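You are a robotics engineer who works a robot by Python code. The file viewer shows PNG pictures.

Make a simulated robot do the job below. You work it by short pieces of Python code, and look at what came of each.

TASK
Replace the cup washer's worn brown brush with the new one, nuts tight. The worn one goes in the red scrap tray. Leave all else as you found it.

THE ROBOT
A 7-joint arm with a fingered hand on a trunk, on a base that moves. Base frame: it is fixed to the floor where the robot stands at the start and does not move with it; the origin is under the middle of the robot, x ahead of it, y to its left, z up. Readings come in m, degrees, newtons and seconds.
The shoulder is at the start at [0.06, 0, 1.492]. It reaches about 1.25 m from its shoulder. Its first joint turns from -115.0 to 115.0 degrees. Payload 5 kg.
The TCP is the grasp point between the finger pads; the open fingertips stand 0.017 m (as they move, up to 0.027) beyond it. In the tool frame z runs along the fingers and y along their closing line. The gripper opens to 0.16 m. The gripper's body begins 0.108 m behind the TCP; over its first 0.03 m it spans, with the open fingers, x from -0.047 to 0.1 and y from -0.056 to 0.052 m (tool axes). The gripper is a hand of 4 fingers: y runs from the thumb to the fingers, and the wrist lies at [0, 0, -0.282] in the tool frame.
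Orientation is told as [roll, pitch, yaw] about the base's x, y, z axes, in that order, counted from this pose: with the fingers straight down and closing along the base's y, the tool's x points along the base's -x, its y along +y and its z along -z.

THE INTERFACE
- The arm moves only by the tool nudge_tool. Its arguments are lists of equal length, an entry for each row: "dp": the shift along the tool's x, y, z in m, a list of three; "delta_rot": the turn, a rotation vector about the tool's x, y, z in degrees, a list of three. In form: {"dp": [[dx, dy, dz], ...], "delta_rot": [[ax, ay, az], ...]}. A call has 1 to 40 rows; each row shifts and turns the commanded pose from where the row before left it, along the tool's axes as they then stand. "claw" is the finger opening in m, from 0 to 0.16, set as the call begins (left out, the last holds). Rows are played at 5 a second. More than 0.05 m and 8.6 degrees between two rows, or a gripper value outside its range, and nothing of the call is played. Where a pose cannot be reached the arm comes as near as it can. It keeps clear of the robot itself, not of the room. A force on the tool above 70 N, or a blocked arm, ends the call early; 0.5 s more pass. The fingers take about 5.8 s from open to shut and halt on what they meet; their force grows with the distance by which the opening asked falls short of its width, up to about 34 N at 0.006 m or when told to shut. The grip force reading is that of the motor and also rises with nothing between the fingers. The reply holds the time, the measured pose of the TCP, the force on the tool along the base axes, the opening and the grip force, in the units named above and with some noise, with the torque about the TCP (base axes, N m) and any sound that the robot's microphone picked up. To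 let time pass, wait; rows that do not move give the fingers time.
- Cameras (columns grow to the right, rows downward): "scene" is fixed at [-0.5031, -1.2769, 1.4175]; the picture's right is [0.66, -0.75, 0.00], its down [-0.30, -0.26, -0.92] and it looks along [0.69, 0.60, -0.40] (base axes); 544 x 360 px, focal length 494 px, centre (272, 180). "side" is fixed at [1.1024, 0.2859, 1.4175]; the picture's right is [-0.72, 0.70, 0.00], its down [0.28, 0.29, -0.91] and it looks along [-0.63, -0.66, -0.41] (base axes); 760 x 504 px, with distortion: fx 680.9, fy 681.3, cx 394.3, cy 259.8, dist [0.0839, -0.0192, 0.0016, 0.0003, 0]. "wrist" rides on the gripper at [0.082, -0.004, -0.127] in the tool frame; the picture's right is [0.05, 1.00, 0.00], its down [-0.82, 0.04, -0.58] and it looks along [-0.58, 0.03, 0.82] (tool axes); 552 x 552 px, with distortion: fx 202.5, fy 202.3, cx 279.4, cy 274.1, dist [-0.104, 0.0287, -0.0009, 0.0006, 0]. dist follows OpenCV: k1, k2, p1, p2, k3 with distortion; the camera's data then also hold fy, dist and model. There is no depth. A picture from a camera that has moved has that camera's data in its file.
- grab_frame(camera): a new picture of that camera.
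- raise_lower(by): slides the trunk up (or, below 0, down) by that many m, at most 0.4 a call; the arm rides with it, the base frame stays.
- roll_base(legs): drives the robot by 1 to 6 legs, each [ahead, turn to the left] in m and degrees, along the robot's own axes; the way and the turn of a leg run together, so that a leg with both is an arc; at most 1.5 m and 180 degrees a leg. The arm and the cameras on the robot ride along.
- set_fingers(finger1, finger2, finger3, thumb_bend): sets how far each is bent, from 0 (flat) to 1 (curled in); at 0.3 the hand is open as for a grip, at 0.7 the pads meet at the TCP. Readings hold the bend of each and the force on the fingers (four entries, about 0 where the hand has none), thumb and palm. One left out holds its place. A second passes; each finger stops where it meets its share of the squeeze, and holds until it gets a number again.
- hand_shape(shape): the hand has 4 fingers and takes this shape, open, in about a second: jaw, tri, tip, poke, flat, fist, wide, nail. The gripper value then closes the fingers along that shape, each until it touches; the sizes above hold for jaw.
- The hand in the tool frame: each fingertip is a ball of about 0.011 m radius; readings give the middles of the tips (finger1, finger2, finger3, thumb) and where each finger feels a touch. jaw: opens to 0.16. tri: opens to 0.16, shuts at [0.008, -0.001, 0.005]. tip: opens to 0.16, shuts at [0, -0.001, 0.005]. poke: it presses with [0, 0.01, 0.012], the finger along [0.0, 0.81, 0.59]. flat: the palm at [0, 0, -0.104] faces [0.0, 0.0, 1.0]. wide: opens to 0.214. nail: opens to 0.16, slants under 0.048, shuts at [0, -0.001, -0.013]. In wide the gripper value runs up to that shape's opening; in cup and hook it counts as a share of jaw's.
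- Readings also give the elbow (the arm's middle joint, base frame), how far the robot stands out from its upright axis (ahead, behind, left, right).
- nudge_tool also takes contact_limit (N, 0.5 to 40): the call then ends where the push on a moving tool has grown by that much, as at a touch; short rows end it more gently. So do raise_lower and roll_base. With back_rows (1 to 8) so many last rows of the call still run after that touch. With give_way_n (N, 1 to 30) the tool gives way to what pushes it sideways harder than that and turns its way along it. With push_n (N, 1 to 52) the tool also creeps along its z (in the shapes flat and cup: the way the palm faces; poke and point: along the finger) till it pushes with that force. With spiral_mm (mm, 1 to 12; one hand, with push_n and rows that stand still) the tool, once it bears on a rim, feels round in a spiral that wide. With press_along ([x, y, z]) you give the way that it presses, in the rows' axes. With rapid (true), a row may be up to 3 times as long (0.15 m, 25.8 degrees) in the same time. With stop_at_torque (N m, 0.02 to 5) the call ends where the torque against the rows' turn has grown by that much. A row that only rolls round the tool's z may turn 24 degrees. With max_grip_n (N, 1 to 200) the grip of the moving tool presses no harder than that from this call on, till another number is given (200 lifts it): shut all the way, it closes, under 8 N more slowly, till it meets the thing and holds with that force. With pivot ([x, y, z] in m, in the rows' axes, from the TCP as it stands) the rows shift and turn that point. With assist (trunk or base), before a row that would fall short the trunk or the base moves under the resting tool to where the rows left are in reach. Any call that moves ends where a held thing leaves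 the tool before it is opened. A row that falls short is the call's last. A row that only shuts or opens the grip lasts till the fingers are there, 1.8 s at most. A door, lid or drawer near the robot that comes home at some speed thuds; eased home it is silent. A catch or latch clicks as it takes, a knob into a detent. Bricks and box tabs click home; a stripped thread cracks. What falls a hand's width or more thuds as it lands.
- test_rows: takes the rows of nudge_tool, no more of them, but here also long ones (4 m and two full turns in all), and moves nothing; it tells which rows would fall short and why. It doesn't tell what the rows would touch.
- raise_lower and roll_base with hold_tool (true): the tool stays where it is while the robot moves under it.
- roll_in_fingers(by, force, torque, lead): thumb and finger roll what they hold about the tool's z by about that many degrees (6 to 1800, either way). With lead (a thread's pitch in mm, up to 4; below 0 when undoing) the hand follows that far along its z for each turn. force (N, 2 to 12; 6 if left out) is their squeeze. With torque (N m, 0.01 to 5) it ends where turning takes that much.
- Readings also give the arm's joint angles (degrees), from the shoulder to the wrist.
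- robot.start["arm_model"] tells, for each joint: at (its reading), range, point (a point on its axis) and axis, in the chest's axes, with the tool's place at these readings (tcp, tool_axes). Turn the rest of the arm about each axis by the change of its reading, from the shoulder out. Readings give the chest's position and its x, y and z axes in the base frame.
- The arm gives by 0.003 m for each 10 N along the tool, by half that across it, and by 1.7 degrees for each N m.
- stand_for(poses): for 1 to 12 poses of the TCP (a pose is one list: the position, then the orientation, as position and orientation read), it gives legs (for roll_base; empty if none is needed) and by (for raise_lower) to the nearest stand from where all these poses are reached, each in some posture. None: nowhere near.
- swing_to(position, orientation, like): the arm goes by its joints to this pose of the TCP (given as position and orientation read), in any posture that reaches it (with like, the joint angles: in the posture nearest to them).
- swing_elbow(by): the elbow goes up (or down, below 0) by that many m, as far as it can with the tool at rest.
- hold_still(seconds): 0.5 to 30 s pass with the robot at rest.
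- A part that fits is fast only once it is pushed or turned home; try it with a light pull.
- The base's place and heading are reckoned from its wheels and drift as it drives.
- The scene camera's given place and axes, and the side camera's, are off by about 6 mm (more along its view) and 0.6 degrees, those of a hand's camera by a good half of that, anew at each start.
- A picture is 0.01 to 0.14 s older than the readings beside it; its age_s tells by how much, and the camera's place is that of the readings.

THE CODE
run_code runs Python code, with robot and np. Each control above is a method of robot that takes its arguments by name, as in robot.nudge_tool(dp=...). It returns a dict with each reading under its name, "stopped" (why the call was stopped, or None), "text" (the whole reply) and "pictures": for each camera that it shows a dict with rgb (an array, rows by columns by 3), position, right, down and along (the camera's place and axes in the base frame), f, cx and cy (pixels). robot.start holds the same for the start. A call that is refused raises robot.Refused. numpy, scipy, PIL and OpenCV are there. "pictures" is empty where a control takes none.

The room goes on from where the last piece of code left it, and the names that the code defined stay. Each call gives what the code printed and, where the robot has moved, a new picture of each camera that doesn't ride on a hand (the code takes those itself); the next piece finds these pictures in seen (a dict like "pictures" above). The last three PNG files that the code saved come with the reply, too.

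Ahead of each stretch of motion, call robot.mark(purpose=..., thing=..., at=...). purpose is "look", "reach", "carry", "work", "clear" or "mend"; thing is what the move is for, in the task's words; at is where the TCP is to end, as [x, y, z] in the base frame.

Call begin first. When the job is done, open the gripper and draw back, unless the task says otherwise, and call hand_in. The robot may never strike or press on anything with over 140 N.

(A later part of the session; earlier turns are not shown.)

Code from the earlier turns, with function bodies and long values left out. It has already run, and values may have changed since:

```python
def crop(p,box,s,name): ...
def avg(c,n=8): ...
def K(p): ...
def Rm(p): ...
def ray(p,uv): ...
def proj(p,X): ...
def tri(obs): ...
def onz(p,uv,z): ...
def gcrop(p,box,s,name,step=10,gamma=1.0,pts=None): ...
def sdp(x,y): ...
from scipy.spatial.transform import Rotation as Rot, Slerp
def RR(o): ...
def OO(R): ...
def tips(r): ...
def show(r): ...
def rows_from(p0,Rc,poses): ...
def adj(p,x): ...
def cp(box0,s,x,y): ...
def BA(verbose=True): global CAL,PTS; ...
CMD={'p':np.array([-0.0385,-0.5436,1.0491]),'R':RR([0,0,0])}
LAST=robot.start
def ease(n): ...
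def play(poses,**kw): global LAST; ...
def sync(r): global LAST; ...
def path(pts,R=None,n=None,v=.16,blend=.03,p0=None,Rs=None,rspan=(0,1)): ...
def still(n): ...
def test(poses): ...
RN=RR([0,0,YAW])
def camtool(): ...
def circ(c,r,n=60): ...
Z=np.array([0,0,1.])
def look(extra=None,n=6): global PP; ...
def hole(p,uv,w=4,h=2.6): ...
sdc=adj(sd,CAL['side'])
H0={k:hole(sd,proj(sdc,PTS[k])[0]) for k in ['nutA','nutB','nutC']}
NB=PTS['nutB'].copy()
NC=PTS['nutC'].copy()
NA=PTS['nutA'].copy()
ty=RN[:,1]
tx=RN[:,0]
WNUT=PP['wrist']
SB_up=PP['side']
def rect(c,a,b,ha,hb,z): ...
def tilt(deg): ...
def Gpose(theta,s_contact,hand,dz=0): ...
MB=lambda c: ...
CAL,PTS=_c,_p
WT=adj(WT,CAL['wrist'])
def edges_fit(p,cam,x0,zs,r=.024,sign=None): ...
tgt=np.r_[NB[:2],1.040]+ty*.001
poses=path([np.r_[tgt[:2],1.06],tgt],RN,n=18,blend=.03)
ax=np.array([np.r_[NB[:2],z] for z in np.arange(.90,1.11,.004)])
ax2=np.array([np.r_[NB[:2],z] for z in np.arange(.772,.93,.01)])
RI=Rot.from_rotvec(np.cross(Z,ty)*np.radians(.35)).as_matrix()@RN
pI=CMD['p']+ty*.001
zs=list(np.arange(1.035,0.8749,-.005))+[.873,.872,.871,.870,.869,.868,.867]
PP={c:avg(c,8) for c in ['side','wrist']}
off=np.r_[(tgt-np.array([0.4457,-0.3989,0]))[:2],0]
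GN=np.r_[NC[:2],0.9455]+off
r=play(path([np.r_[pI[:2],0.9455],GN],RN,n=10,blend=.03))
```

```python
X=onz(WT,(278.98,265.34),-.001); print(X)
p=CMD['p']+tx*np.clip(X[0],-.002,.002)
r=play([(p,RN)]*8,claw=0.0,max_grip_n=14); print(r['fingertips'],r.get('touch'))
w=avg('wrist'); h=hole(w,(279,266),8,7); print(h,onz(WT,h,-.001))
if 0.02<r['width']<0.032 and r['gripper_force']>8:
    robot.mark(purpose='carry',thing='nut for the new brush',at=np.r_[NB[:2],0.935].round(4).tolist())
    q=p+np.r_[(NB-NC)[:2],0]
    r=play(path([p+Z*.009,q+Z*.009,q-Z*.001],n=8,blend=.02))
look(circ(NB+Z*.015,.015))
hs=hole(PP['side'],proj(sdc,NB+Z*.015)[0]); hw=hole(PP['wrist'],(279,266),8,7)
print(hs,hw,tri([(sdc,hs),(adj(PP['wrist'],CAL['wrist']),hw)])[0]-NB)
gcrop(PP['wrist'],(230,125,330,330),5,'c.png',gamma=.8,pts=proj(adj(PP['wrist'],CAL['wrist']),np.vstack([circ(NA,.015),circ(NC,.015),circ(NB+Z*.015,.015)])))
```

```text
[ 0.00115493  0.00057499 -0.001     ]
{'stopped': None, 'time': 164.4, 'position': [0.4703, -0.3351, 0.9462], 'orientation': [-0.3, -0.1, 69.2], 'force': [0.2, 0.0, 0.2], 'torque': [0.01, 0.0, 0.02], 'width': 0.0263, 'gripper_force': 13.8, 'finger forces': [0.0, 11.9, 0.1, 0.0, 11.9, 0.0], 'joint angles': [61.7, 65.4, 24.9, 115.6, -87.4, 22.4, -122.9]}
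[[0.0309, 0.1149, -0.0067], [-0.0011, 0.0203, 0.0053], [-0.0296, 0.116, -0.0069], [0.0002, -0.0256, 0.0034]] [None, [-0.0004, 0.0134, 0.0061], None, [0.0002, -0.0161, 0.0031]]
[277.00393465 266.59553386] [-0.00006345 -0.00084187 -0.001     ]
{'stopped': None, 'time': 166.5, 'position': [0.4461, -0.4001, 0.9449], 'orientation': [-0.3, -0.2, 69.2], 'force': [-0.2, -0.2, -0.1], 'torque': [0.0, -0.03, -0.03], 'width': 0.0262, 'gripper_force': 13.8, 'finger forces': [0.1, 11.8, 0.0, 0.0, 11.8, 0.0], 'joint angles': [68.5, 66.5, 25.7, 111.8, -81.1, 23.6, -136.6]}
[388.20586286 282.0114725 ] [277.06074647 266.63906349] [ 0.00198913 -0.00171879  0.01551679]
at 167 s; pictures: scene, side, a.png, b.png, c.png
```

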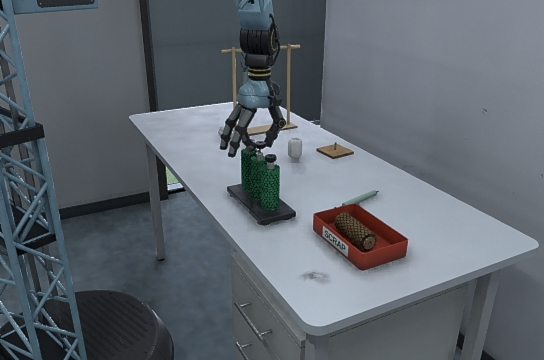

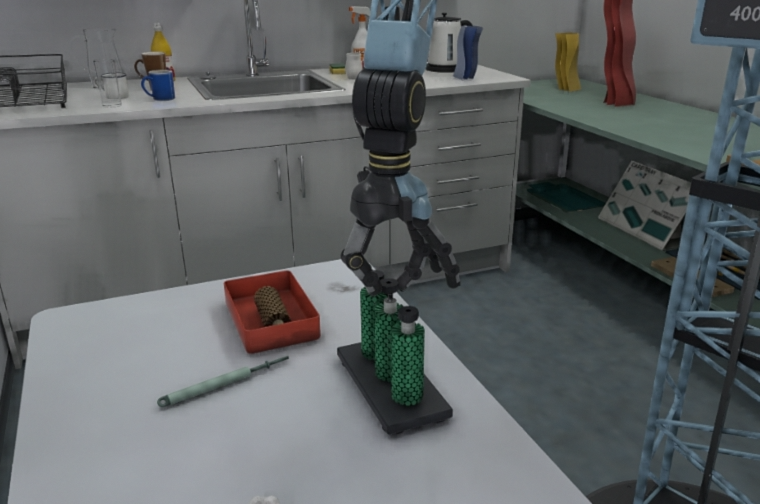

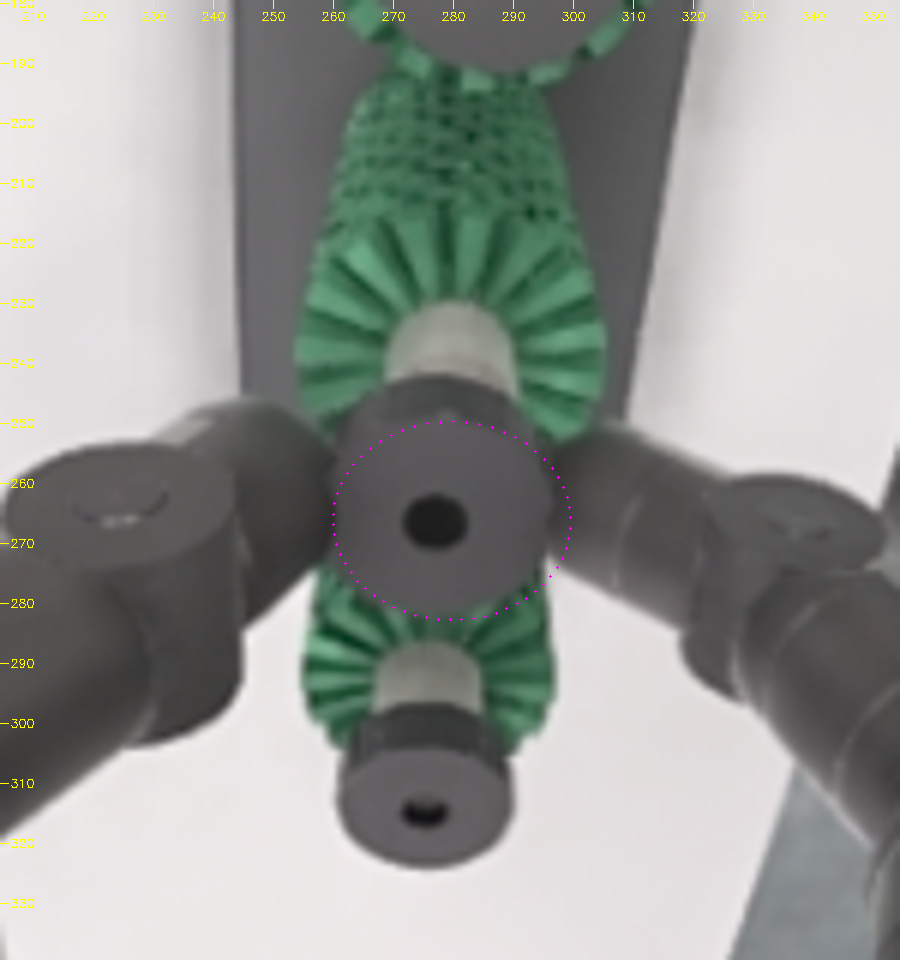

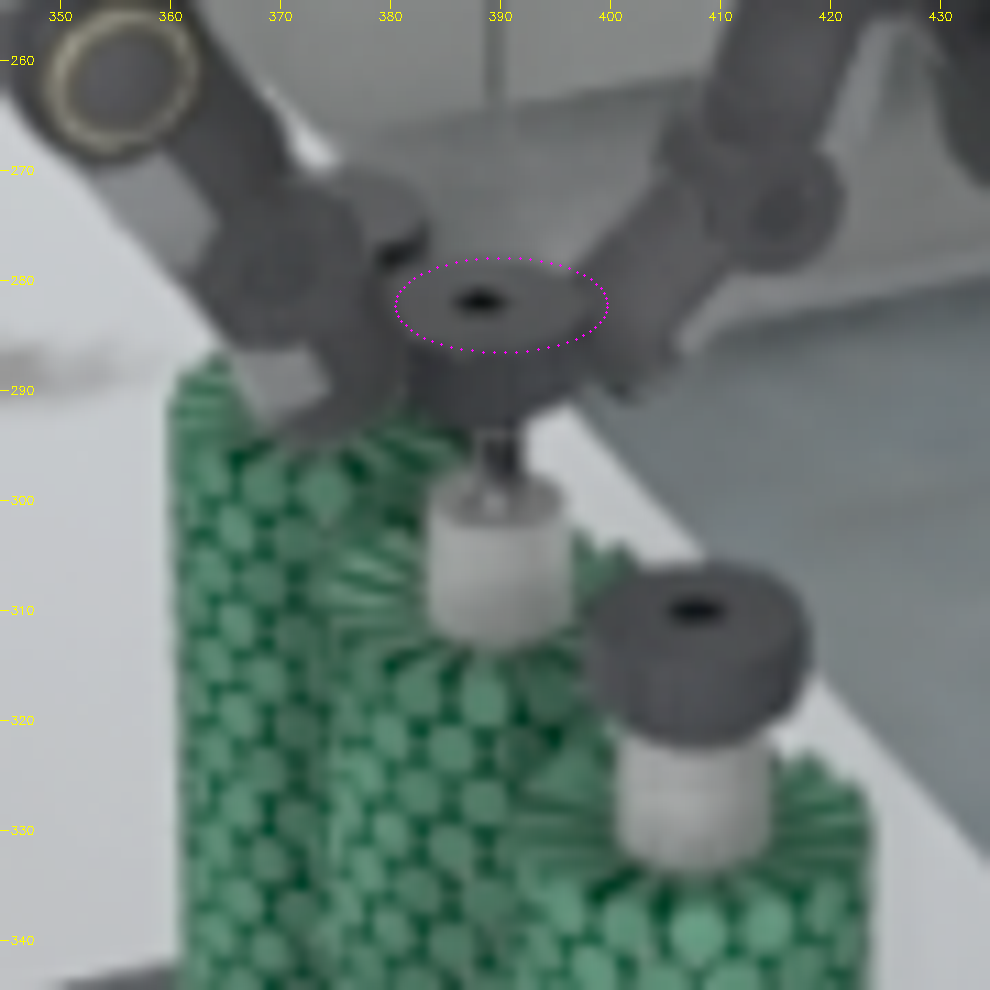

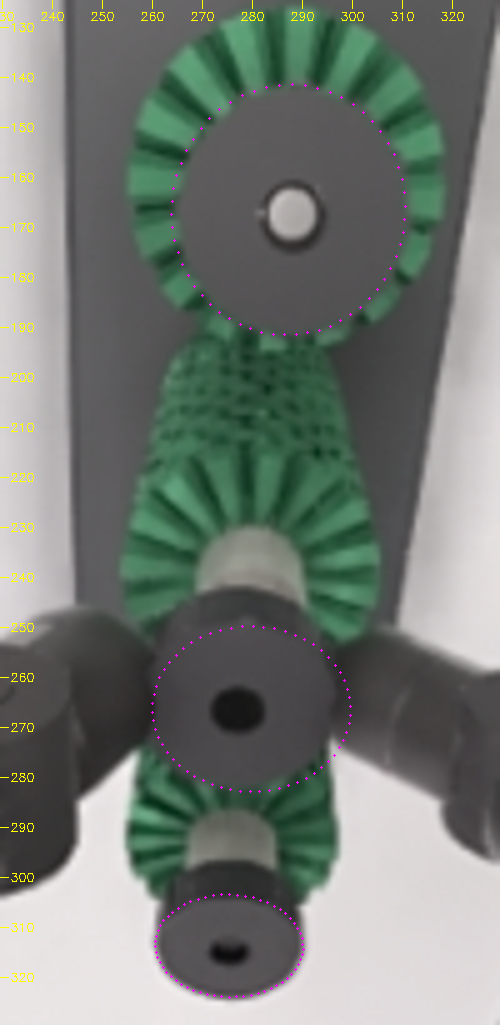

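```python
p=CMD['p'].copy(); d=np.array([-.0022,.0018,0])
poses=[(p+d*.7,RN),(p+d-Z*.0005,RN)]+[(p+d-Z*z,RN) for z in np.arange(.0015,.0135,.001)]
r=play(poses,contact_limit=3)
def nutpos():
    global hs,hw
    hw=hole(PP['wrist'],(279,266),8,7); hs=hole(PP['side'],proj(sdc,np.r_[NB[:2],LAST['position'][2]+.001])[0])
    print('side',hs.round(2),'up mm',round((H0['nutB'][1]-hs[1])/.57,2),'wrist',hw.round(2))
look(circ(NB+Z*.005,.015)); nutpos()
```

```text
{'stopped': "stopped in row 14: the force on the tool changed by as much as was asked; the commanded pose now lies on the row's line, as far along as the tool got", 'time': 170.0, 'position': [0.4425, -0.3966, 0.9348], 'orientation': [-0.2, -0.1, 69.2], 'force': [-1.1, -0.6, 1.2], 'torque': [0.01, 0.01, -0.04], 'width': 0.0261, 'gripper_force': 13.9, 'finger forces': [0.0, 12.6, 0.0, 0.0, 12.5, 0.0], 'joint angles': [67.7, 67.3, 24.6, 111.5, -82.5, 22.7, -135.0]}
side [390.15 287.88] up mm 5.11 wrist [277.01 266.61]
at 170 s; pictures: scene, side, a.png, b.png
```

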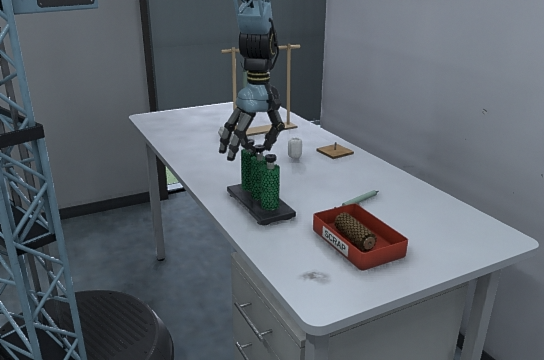

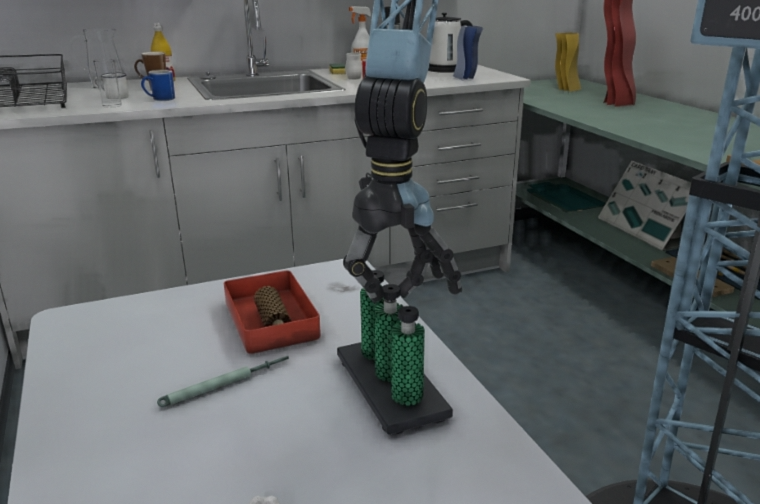

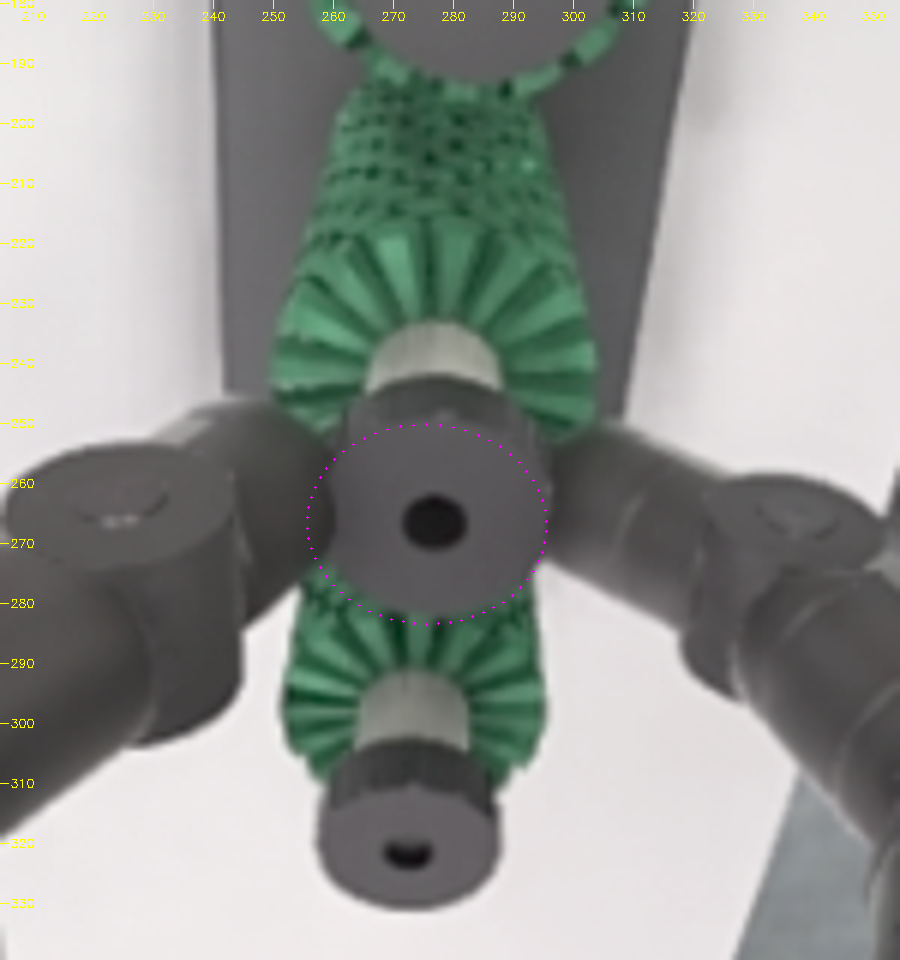

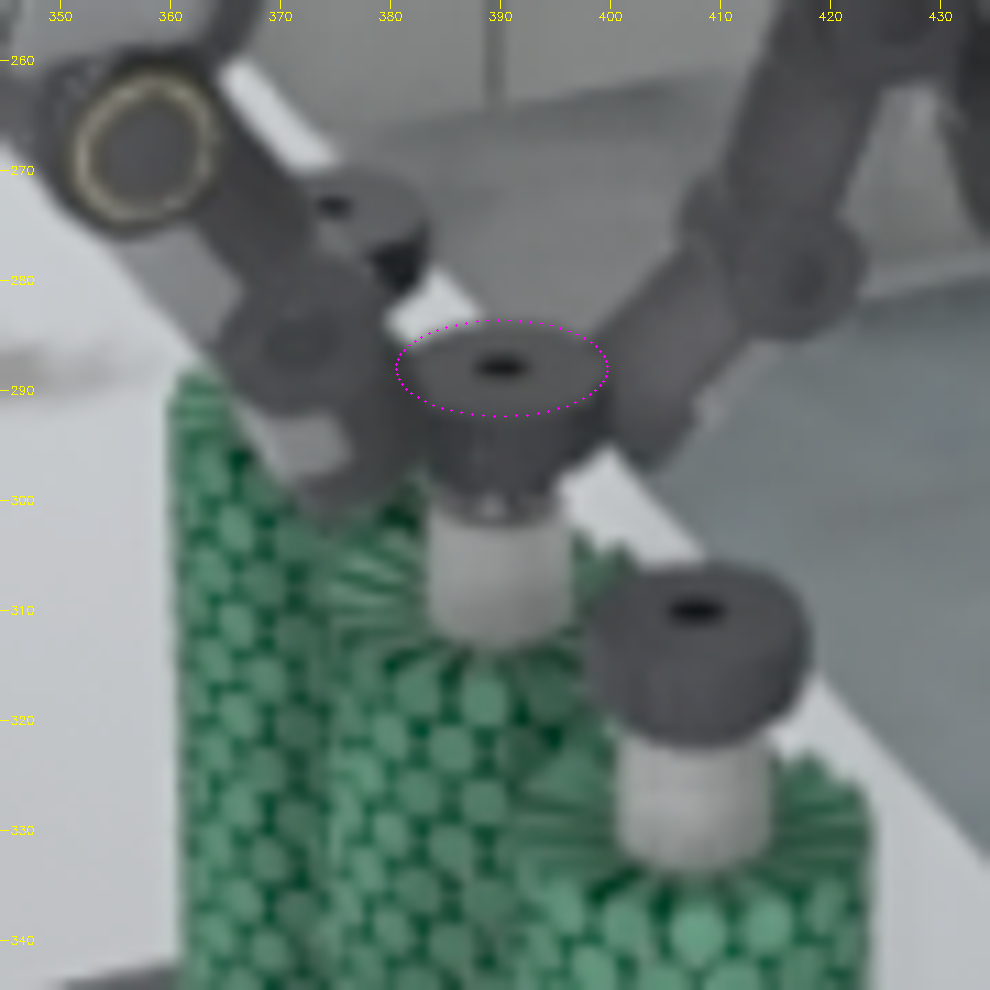

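```python
robot.mark(purpose='work',thing='nut on the new brush',at=NB.round(4).tolist())
angs=[8,16]+[20]*13+[16,8]
print(robot.test_rows(dp=[[0,0,0]]*len(angs),delta_rot=[[0,0,x] for x in angs])['text'])
try:
    r=robot.nudge_tool(dp=[[0,0,0]]*len(angs),delta_rot=[[0,0,x] for x in angs],pivot=[0,-.002,0],push_n=2.5,stop_at_torque=0.15)
    print(r['text']); sync(r)
    look(circ(NB+Z*.005,.015)); nutpos()
except robot.Refused as ex: print('refused',ex)
```

```text
every row is in reach
fingertips at the last pose, as now bent (base frame): [[0.376, -0.473, 0.93], [0.426, -0.407, 0.928], [0.347, -0.42, 0.93], [0.466, -0.383, 0.931]]
time: 175.6
position: [0.4439, -0.399, 0.9333]
orientation: [0.0, 0.1, 120.9]
force: [-0.6, -2.8, 2.4]
torque: [-0.03, 0.05, -0.01]
width: 0.0255
gripper_force: 14.0
shape: tip
bend: [0.25, 0.65, 0.26, 0.63]
finger forces: [0.1, 13.8, 0.0, 0.0, 12.2, 0.0]
fingertips: [[0.0299, 0.0977, 0.0043], [-0.0011, 0.0203, 0.0053], [-0.0298, 0.0946, 0.0039], [0.0002, -0.0256, 0.0034]]
touch: [-, [0.0002, 0.0123, 0.0061], -, [-0.0003, -0.016, 0.0027]]
joint angles: [41.0, 63.4, -5.8, 111.3, 44.7, 7.5, 61.1]
elbow: [0.4082, -0.3084, 1.6673]
joints allow a turn about the tool's z of: [140.0, -340.0]
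trunk travel left (down, up): [-0.837, 0.153]
robot x, y, heading: [0.0015, 0.0008, 0.1]
stands out: [0.521, 0.31, 0.35, 0.493]
chest position: [0.0001, -0.0002, 1.4816]
chest axes: [[1.0, -0.0003, -0.0002], [0.0003, 1.0, -0.0001], [0.0002, 0.0001, 1.0]]
side [396.82 291.76] up mm -1.69 wrist [277.53 266.53]
at 176 s; pictures: scene, side, a.png, b.png
```

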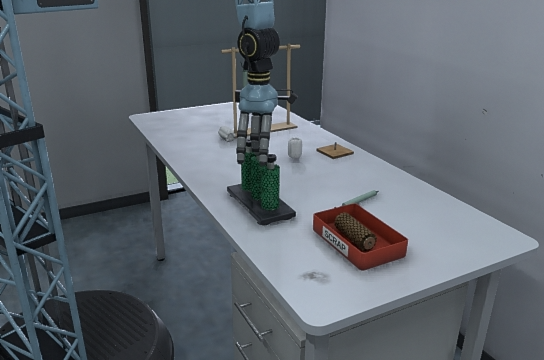

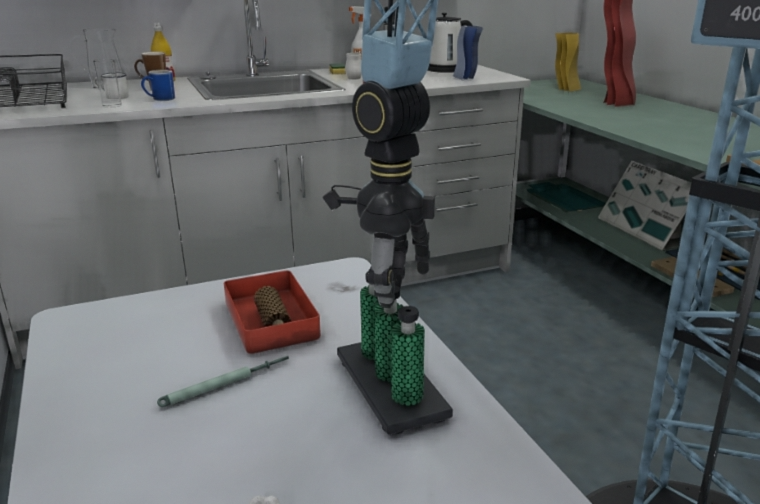

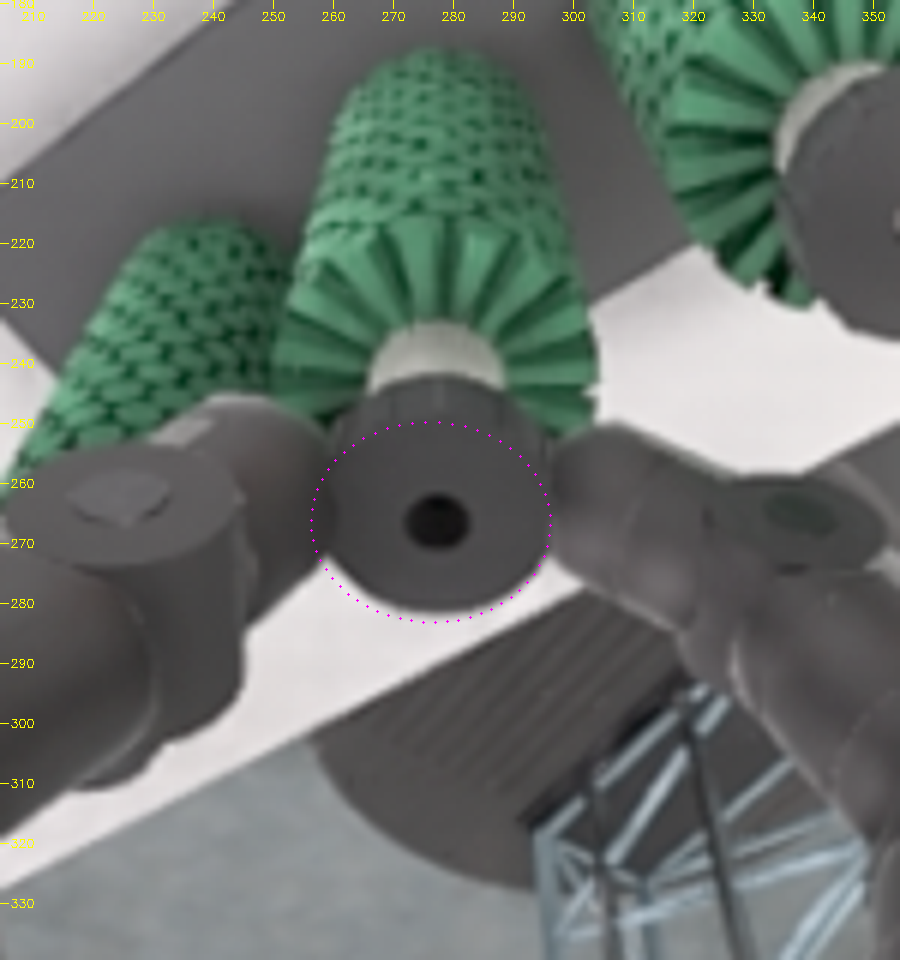

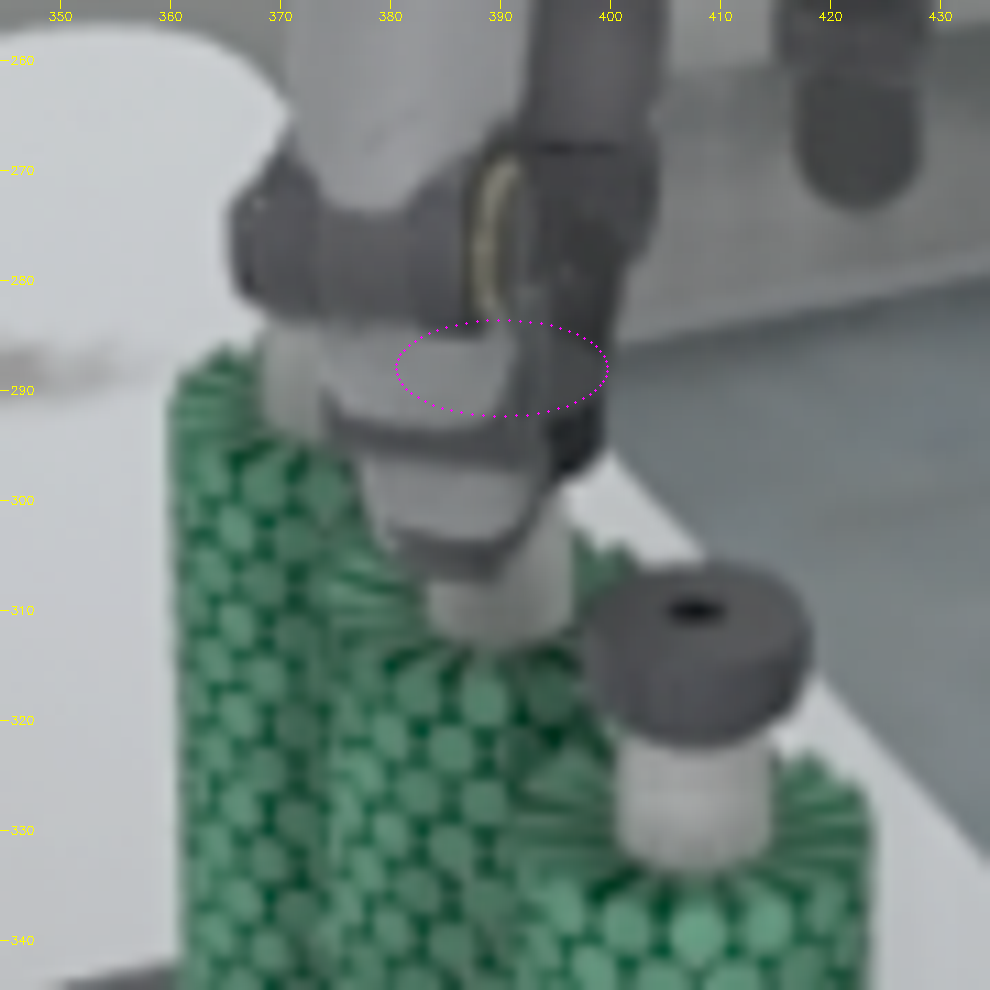

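```python
def prof(total,mx=22):
    s=np.sign(total); t=abs(total)
    n=max(0,int(np.ceil(t/mx-2.2))); w=np.array([.35,.75]+[1]*n+[.75,.35]); return (s*w*t/w.sum()).tolist()
def turn(total,py,**kw):
    an=prof(total,kw.pop('mx',20))
    r=robot.nudge_tool(dp=[[0,0,0]]*len(an),delta_rot=[[0,0,x] for x in an],pivot=[0,py,0],**kw); sync(r); show(r); return r
def back(total,shift):
    r=robot.nudge_tool(dp=[[0,0,0]],delta_rot=[[0,0,0]],claw=0.035); show(r)
    an=prof(-total); R=RR(r['orientation'])
    dp=[[0,0,0]]*len(an); dp[0]=(R.T@shift).tolist()
    r=robot.nudge_tool(dp=dp,delta_rot=[[0,0,x] for x in an]); sync(r); show(r); return r
r=turn(65,-.0018,push_n=2.5,stop_at_torque=.15)
if not r['stopped']:
    R=RR(r['orientation'])
    r=back(378,R[:,1]*-.0018+Z*.0012)
look(circ(NB+Z*.004,.015)); nutpos()
```

```text
{'stopped': None, 'time': 177.3, 'position': [0.4431, -0.3973, 0.9328], 'orientation': [0.0, -0.1, 56.0], 'force': [0.2, -1.1, 1.4], 'torque': [0.04, 0.02, 0.02], 'width': 0.0256, 'gripper_force': 13.9, 'finger forces': [0.0, 12.5, 0.0, 0.0, 13.5, 0.0], 'joint angles': [32.4, 64.8, -15.4, 111.4, 71.9, 14.6, 103.8]}
{'stopped': None, 'time': 178.8, 'position': [0.4432, -0.3972, 0.9325], 'orientation': [0.0, 0.0, 56.2], 'force': [-0.3, -0.4, 0.4], 'torque': [0.02, 0.0, -0.01], 'width': 0.0352, 'gripper_force': 0.0, 'finger forces': [0.0, 0.0, 0.0, 0.1, 0.1, 0.0], 'joint angles': [32.5, 64.8, -15.2, 111.4, 71.8, 14.4, 103.4]}
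{'stopped': None, 'time': 183.1, 'position': [0.445, -0.3972, 0.9323], 'orientation': [0.2, 0.1, 74.4], 'force': [0.1, 1.0, 0.6], 'torque': [0.01, 0.01, 0.01], 'width': 0.035, 'gripper_force': 0.1, 'finger forces': [0.1, 0.0, 0.1, 0.0, 0.0, 0.1], 'joint angles': [66.9, 67.3, 24.1, 111.1, -81.6, 22.6, -140.7]}
side [390.15 288.61] up mm 3.84 wrist [279.33 266.23]
at 183 s; pictures: scene, side, a.png, b.png
```

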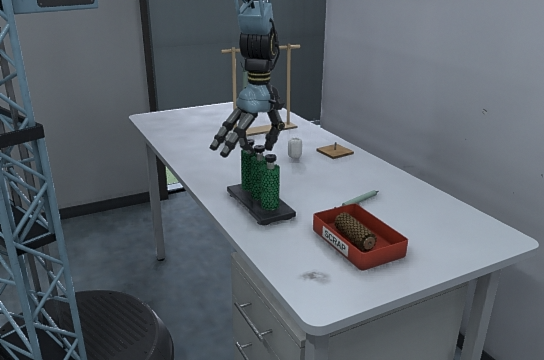

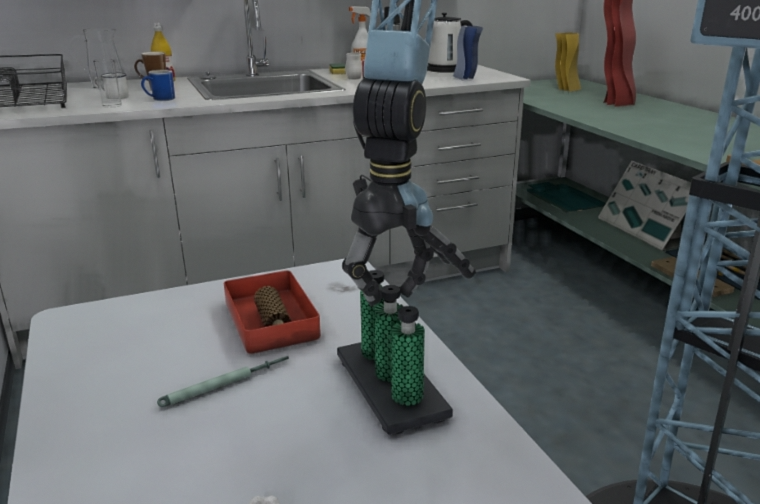

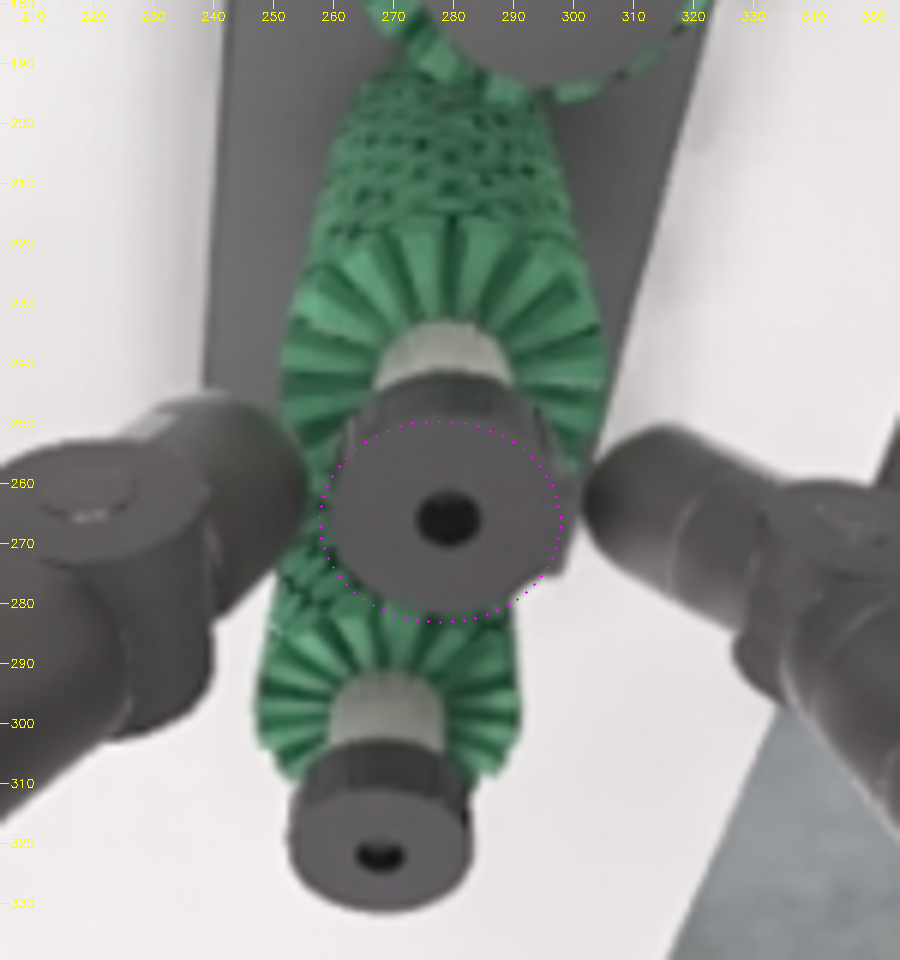

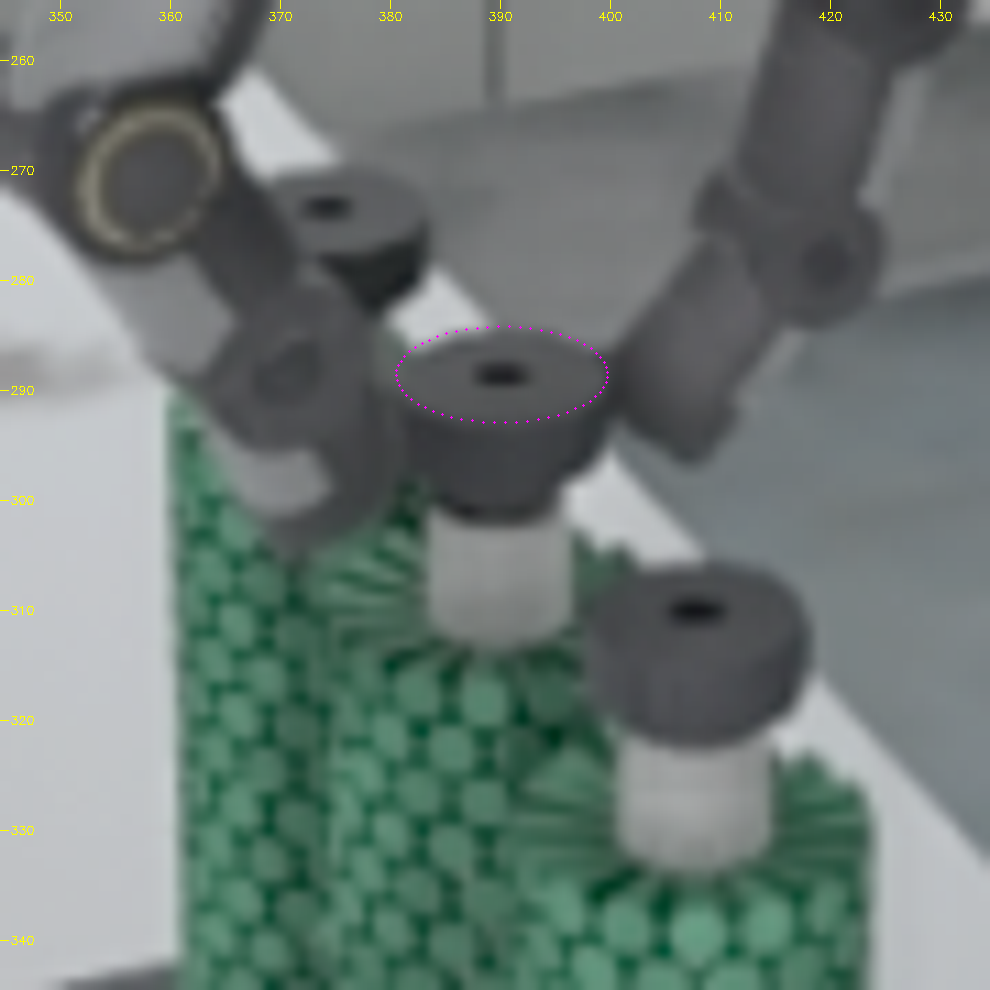

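```python
def grip(n=14):
    r=robot.nudge_tool(dp=[[0,0,0]],delta_rot=[[0,0,0]],claw=0.0,max_grip_n=n); sync(r); show(r)
    h=hole(avg('wrist',3),(279,266),8,7); py=(h[0]-279.9)*.00074; print('in hand',h.round(2),round(py,4)); return py
for i in range(2):
    py=grip()
    r=turn(385,py,push_n=2.0,stop_at_torque=.15)
    if r['stopped']: break
    r=back(385,Z*.0008)
    if r['stopped']: break
    look(circ(NB,.015)); nutpos()
```

```text
{'stopped': None, 'time': 184.5, 'position': [0.4451, -0.397, 0.9318], 'orientation': [0.2, 0.1, 74.2], 'force': [-0.4, 0.8, 0.0], 'torque': [0.04, 0.04, 0.05], 'width': 0.0258, 'gripper_force': 14.3, 'finger forces': [0.0, 12.3, 0.0, 0.0, 11.8, 0.0], 'joint angles': [66.9, 67.4, 24.1, 111.1, -81.5, 22.5, -140.4]}
in hand [279.4  266.19] -0.0004
{'stopped': None, 'time': 191.5, 'position': [0.4443, -0.3975, 0.931], 'orientation': [0.0, -0.2, 49.1], 'force': [-0.1, 1.6, 2.8], 'torque': [0.01, 0.03, 0.02], 'width': 0.0261, 'gripper_force': 14.3, 'finger forces': [0.0, 12.8, 0.0, 0.0, 13.0, 0.0], 'joint angles': [29.9, 65.8, -18.2, 111.0, 76.3, 17.2, 107.7]}
{'stopped': None, 'time': 193.1, 'position': [0.4461, -0.3974, 0.9295], 'orientation': [-0.1, -0.1, 49.4], 'force': [-0.1, 0.7, -0.6], 'torque': [0.03, -0.01, -0.02], 'width': 0.0345, 'gripper_force': 0.1, 'finger forces': [0.1, 0.1, 0.0, 0.0, 0.0, 0.1], 'joint angles': [30.0, 65.9, -18.1, 110.9, 76.3, 17.1, 107.4]}
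{'stopped': None, 'time': 197.5, 'position': [0.4452, -0.3977, 0.9312], 'orientation': [0.0, -0.1, 74.2], 'force': [-0.4, -0.1, -0.2], 'torque': [0.04, -0.01, -0.01], 'width': 0.0346, 'gripper_force': 0.1, 'finger forces': [0.0, 0.0, 0.0, 0.1, 0.0, 0.0], 'joint angles': [66.1, 67.3, 23.0, 110.9, -80.5, 21.4, -141.1]}
side [390.15 289.42] up mm 2.42 wrist [280.44 266.73]
{'stopped': None, 'time': 198.8, 'position': [0.446, -0.3966, 0.9293], 'orientation': [0.0, -0.1, 74.2], 'force': [-0.1, 0.2, 0.4], 'torque': [-0.02, 0.0, -0.03], 'width': 0.025, 'gripper_force': 14.6, 'finger forces': [0.0, 11.9, 0.0, 0.0, 12.0, 0.0], 'joint angles': [66.0, 67.3, 22.9, 110.9, -80.6, 21.3, -140.9]}
in hand [279.63 266.67] -0.0002
{'stopped': None, 'time': 206.0, 'position': [0.446, -0.3974, 0.9282], 'orientation': [-0.2, 0.0, 48.6], 'force': [2.9, -1.7, 2.0], 'torque': [0.0, 0.01, 0.08], 'width': 0.0251, 'gripper_force': 13.7, 'finger forces': [0.0, 11.8, 0.1, 0.0, 14.9, 0.0], 'joint angles': [29.3, 66.3, -18.8, 110.9, 77.8, 17.6, 107.1]}
{'stopped': None, 'time': 207.6, 'position': [0.4464, -0.3963, 0.9274], 'orientation': [-0.1, 0.0, 49.1], 'force': [-0.5, 1.0, -0.1], 'torque': [-0.01, 0.0, 0.02], 'width': 0.0356, 'gripper_force': 0.0, 'finger forces': [0.1, 0.0, 0.1, 0.0, 0.0, 0.0], 'joint angles': [29.4, 66.3, -18.7, 110.9, 77.8, 17.5, 106.7]}
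{'stopped': None, 'time': 212.3, 'position': [0.4454, -0.398, 0.9287], 'orientation': [0.4, 0.1, 74.2], 'force': [-0.2, 0.6, 0.2], 'torque': [0.0, 0.03, -0.01], 'width': 0.0359, 'gripper_force': 0.1, 'finger forces': [0.0, 0.0, 0.1, 0.0, 0.0, 0.0], 'joint angles': [64.7, 67.1, 21.6, 110.7, -79.4, 20.4, -141.4]}
side [390.14 290.2 ] up mm 1.05 wrist [280.  267.8]
at 212 s; pictures: scene, side, a.png, b.png
```

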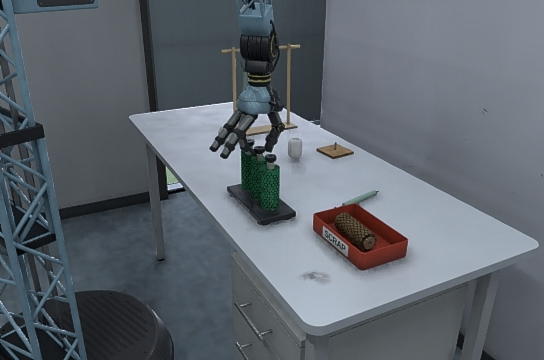

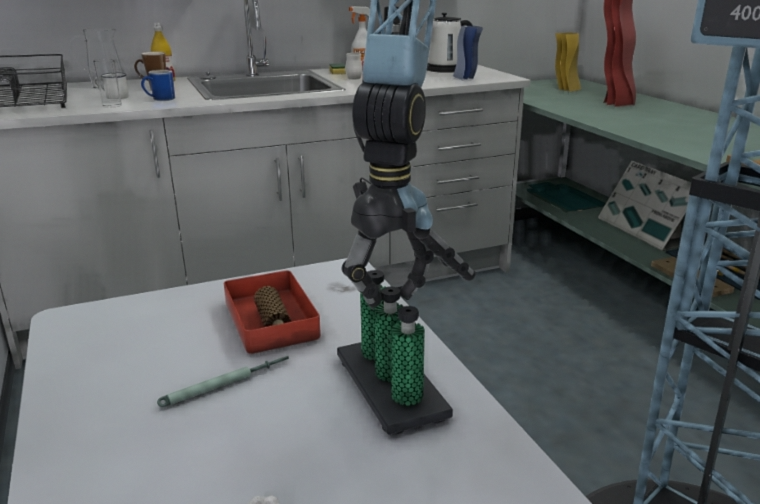

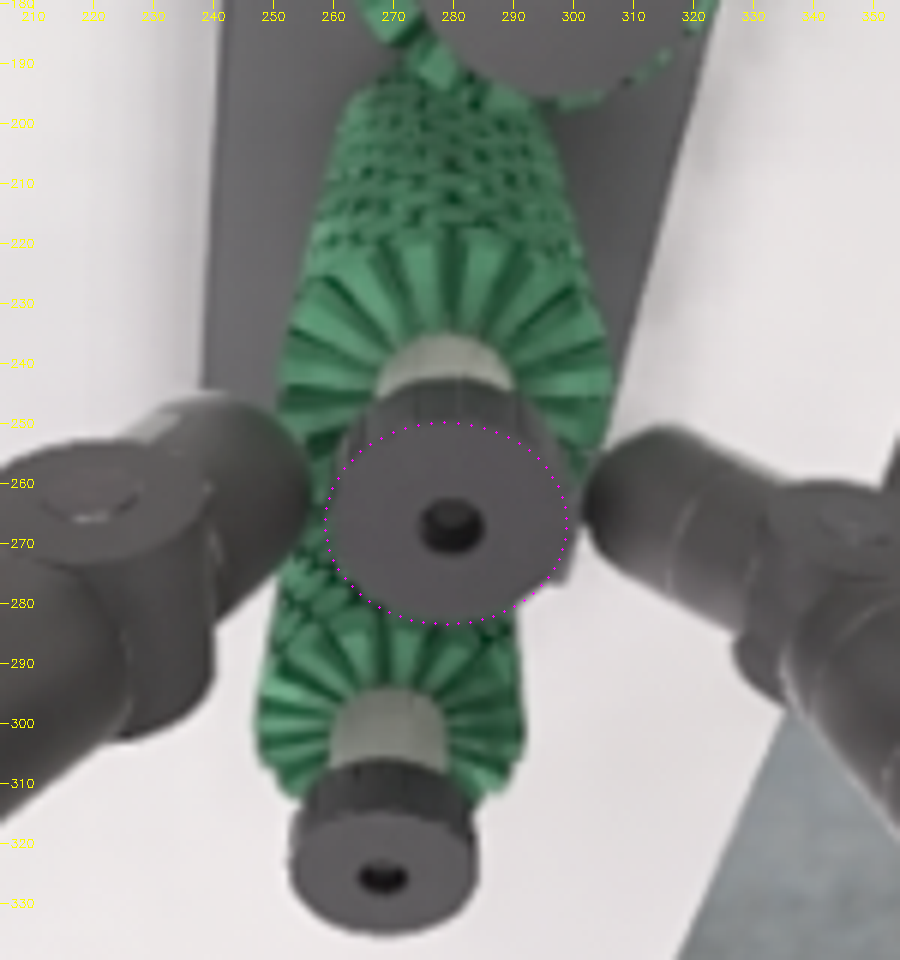

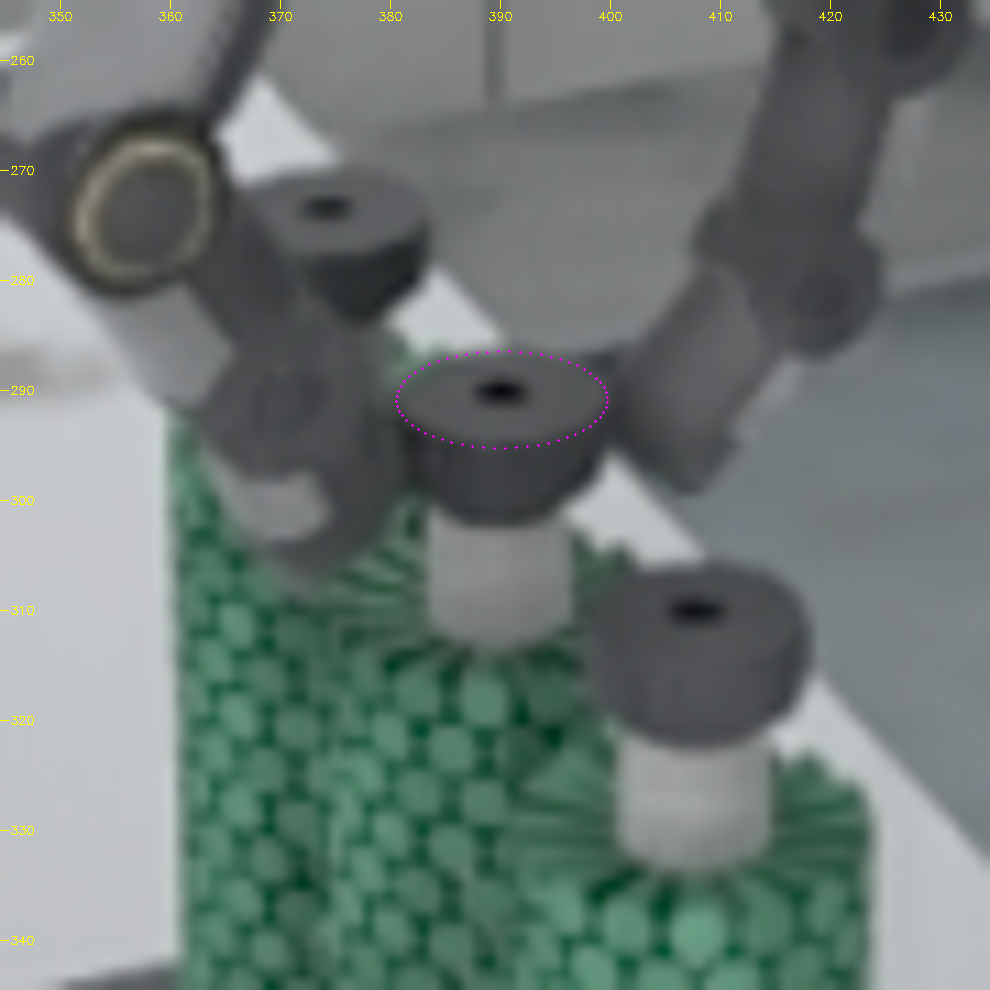

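```python
r=robot.nudge_tool(dp=[[0,0,-.0025]],delta_rot=[[0,0,0]])
py=grip(20)
an=[7,15]+[20]*10+[16,12,8,6]+[4]*24
print(sum(an))
r=robot.nudge_tool(dp=[[0,0,x/360*.00125] for x in an] if False else [[0,0,0]]*len(an),delta_rot=[[0,0,x] for x in an],pivot=[0,py,0],push_n=1.5,stop_at_torque=.2); sync(r); print(r['text'])
look(circ(NB,.015)); nutpos()
```

```text
{'stopped': None, 'time': 214.1, 'position': [0.4446, -0.3981, 0.9304], 'orientation': [0.4, 0.1, 74.1], 'force': [-0.7, -0.5, 0.4], 'torque': [0.01, 0.07, 0.02], 'width': 0.0245, 'gripper_force': 20.0, 'finger forces': [0.1, 17.7, 0.0, 0.0, 17.5, 0.0], 'joint angles': [64.9, 66.9, 21.8, 110.8, -79.1, 20.6, -141.6]}
in hand [279.44 266.26] -0.0003
360
time: 224.2
position: [0.4449, -0.3976, 0.929]
orientation: [0.3, 0.2, 80.5]
force: [-0.3, 0.4, 0.3]
torque: [0.02, 0.03, 0.19]
width: 0.024
gripper_force: 19.7
shape: tip
bend: [0.27, 0.65, 0.19, 0.64]
finger forces: [0.0, 20.1, 0.0, 0.0, 20.0, 0.0]
fingertips: [[0.0296, 0.0953, 0.004], [0.0, 0.0223, 0.0065], [-0.0298, 0.102, 0.0016], [0.0008, -0.0248, 0.0035]]
touch: [-, [-0.0012, 0.0146, 0.0064], -, [0.0011, -0.0141, 0.0041]]
joint angles: [32.0, 65.4, -15.7, 110.7, 71.1, 14.9, 80.3]
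elbow: [0.4536, -0.258, 1.6519]
joints allow a turn about the tool's z of: [100.0, -360.0]
trunk travel left (down, up): [-0.838, 0.152]
robot x, y, heading: [0.0015, 0.0008, 0.1]
stands out: [0.548, 0.31, 0.35, 0.505]
chest position: [-0.0007, -0.0002, 1.4819]
chest axes: [[1.0, 0.0, 0.0], [0.0, 1.0, 0.0001], [0.0, -0.0001, 1.0]]
stopped in row 40: the torque grew by the amount asked; the commanded pose is now the measured one
side [390.18 290.85] up mm -0.1 wrist [279.54 267.55]
at 224 s; pictures: scene, side, a.png, b.png
```

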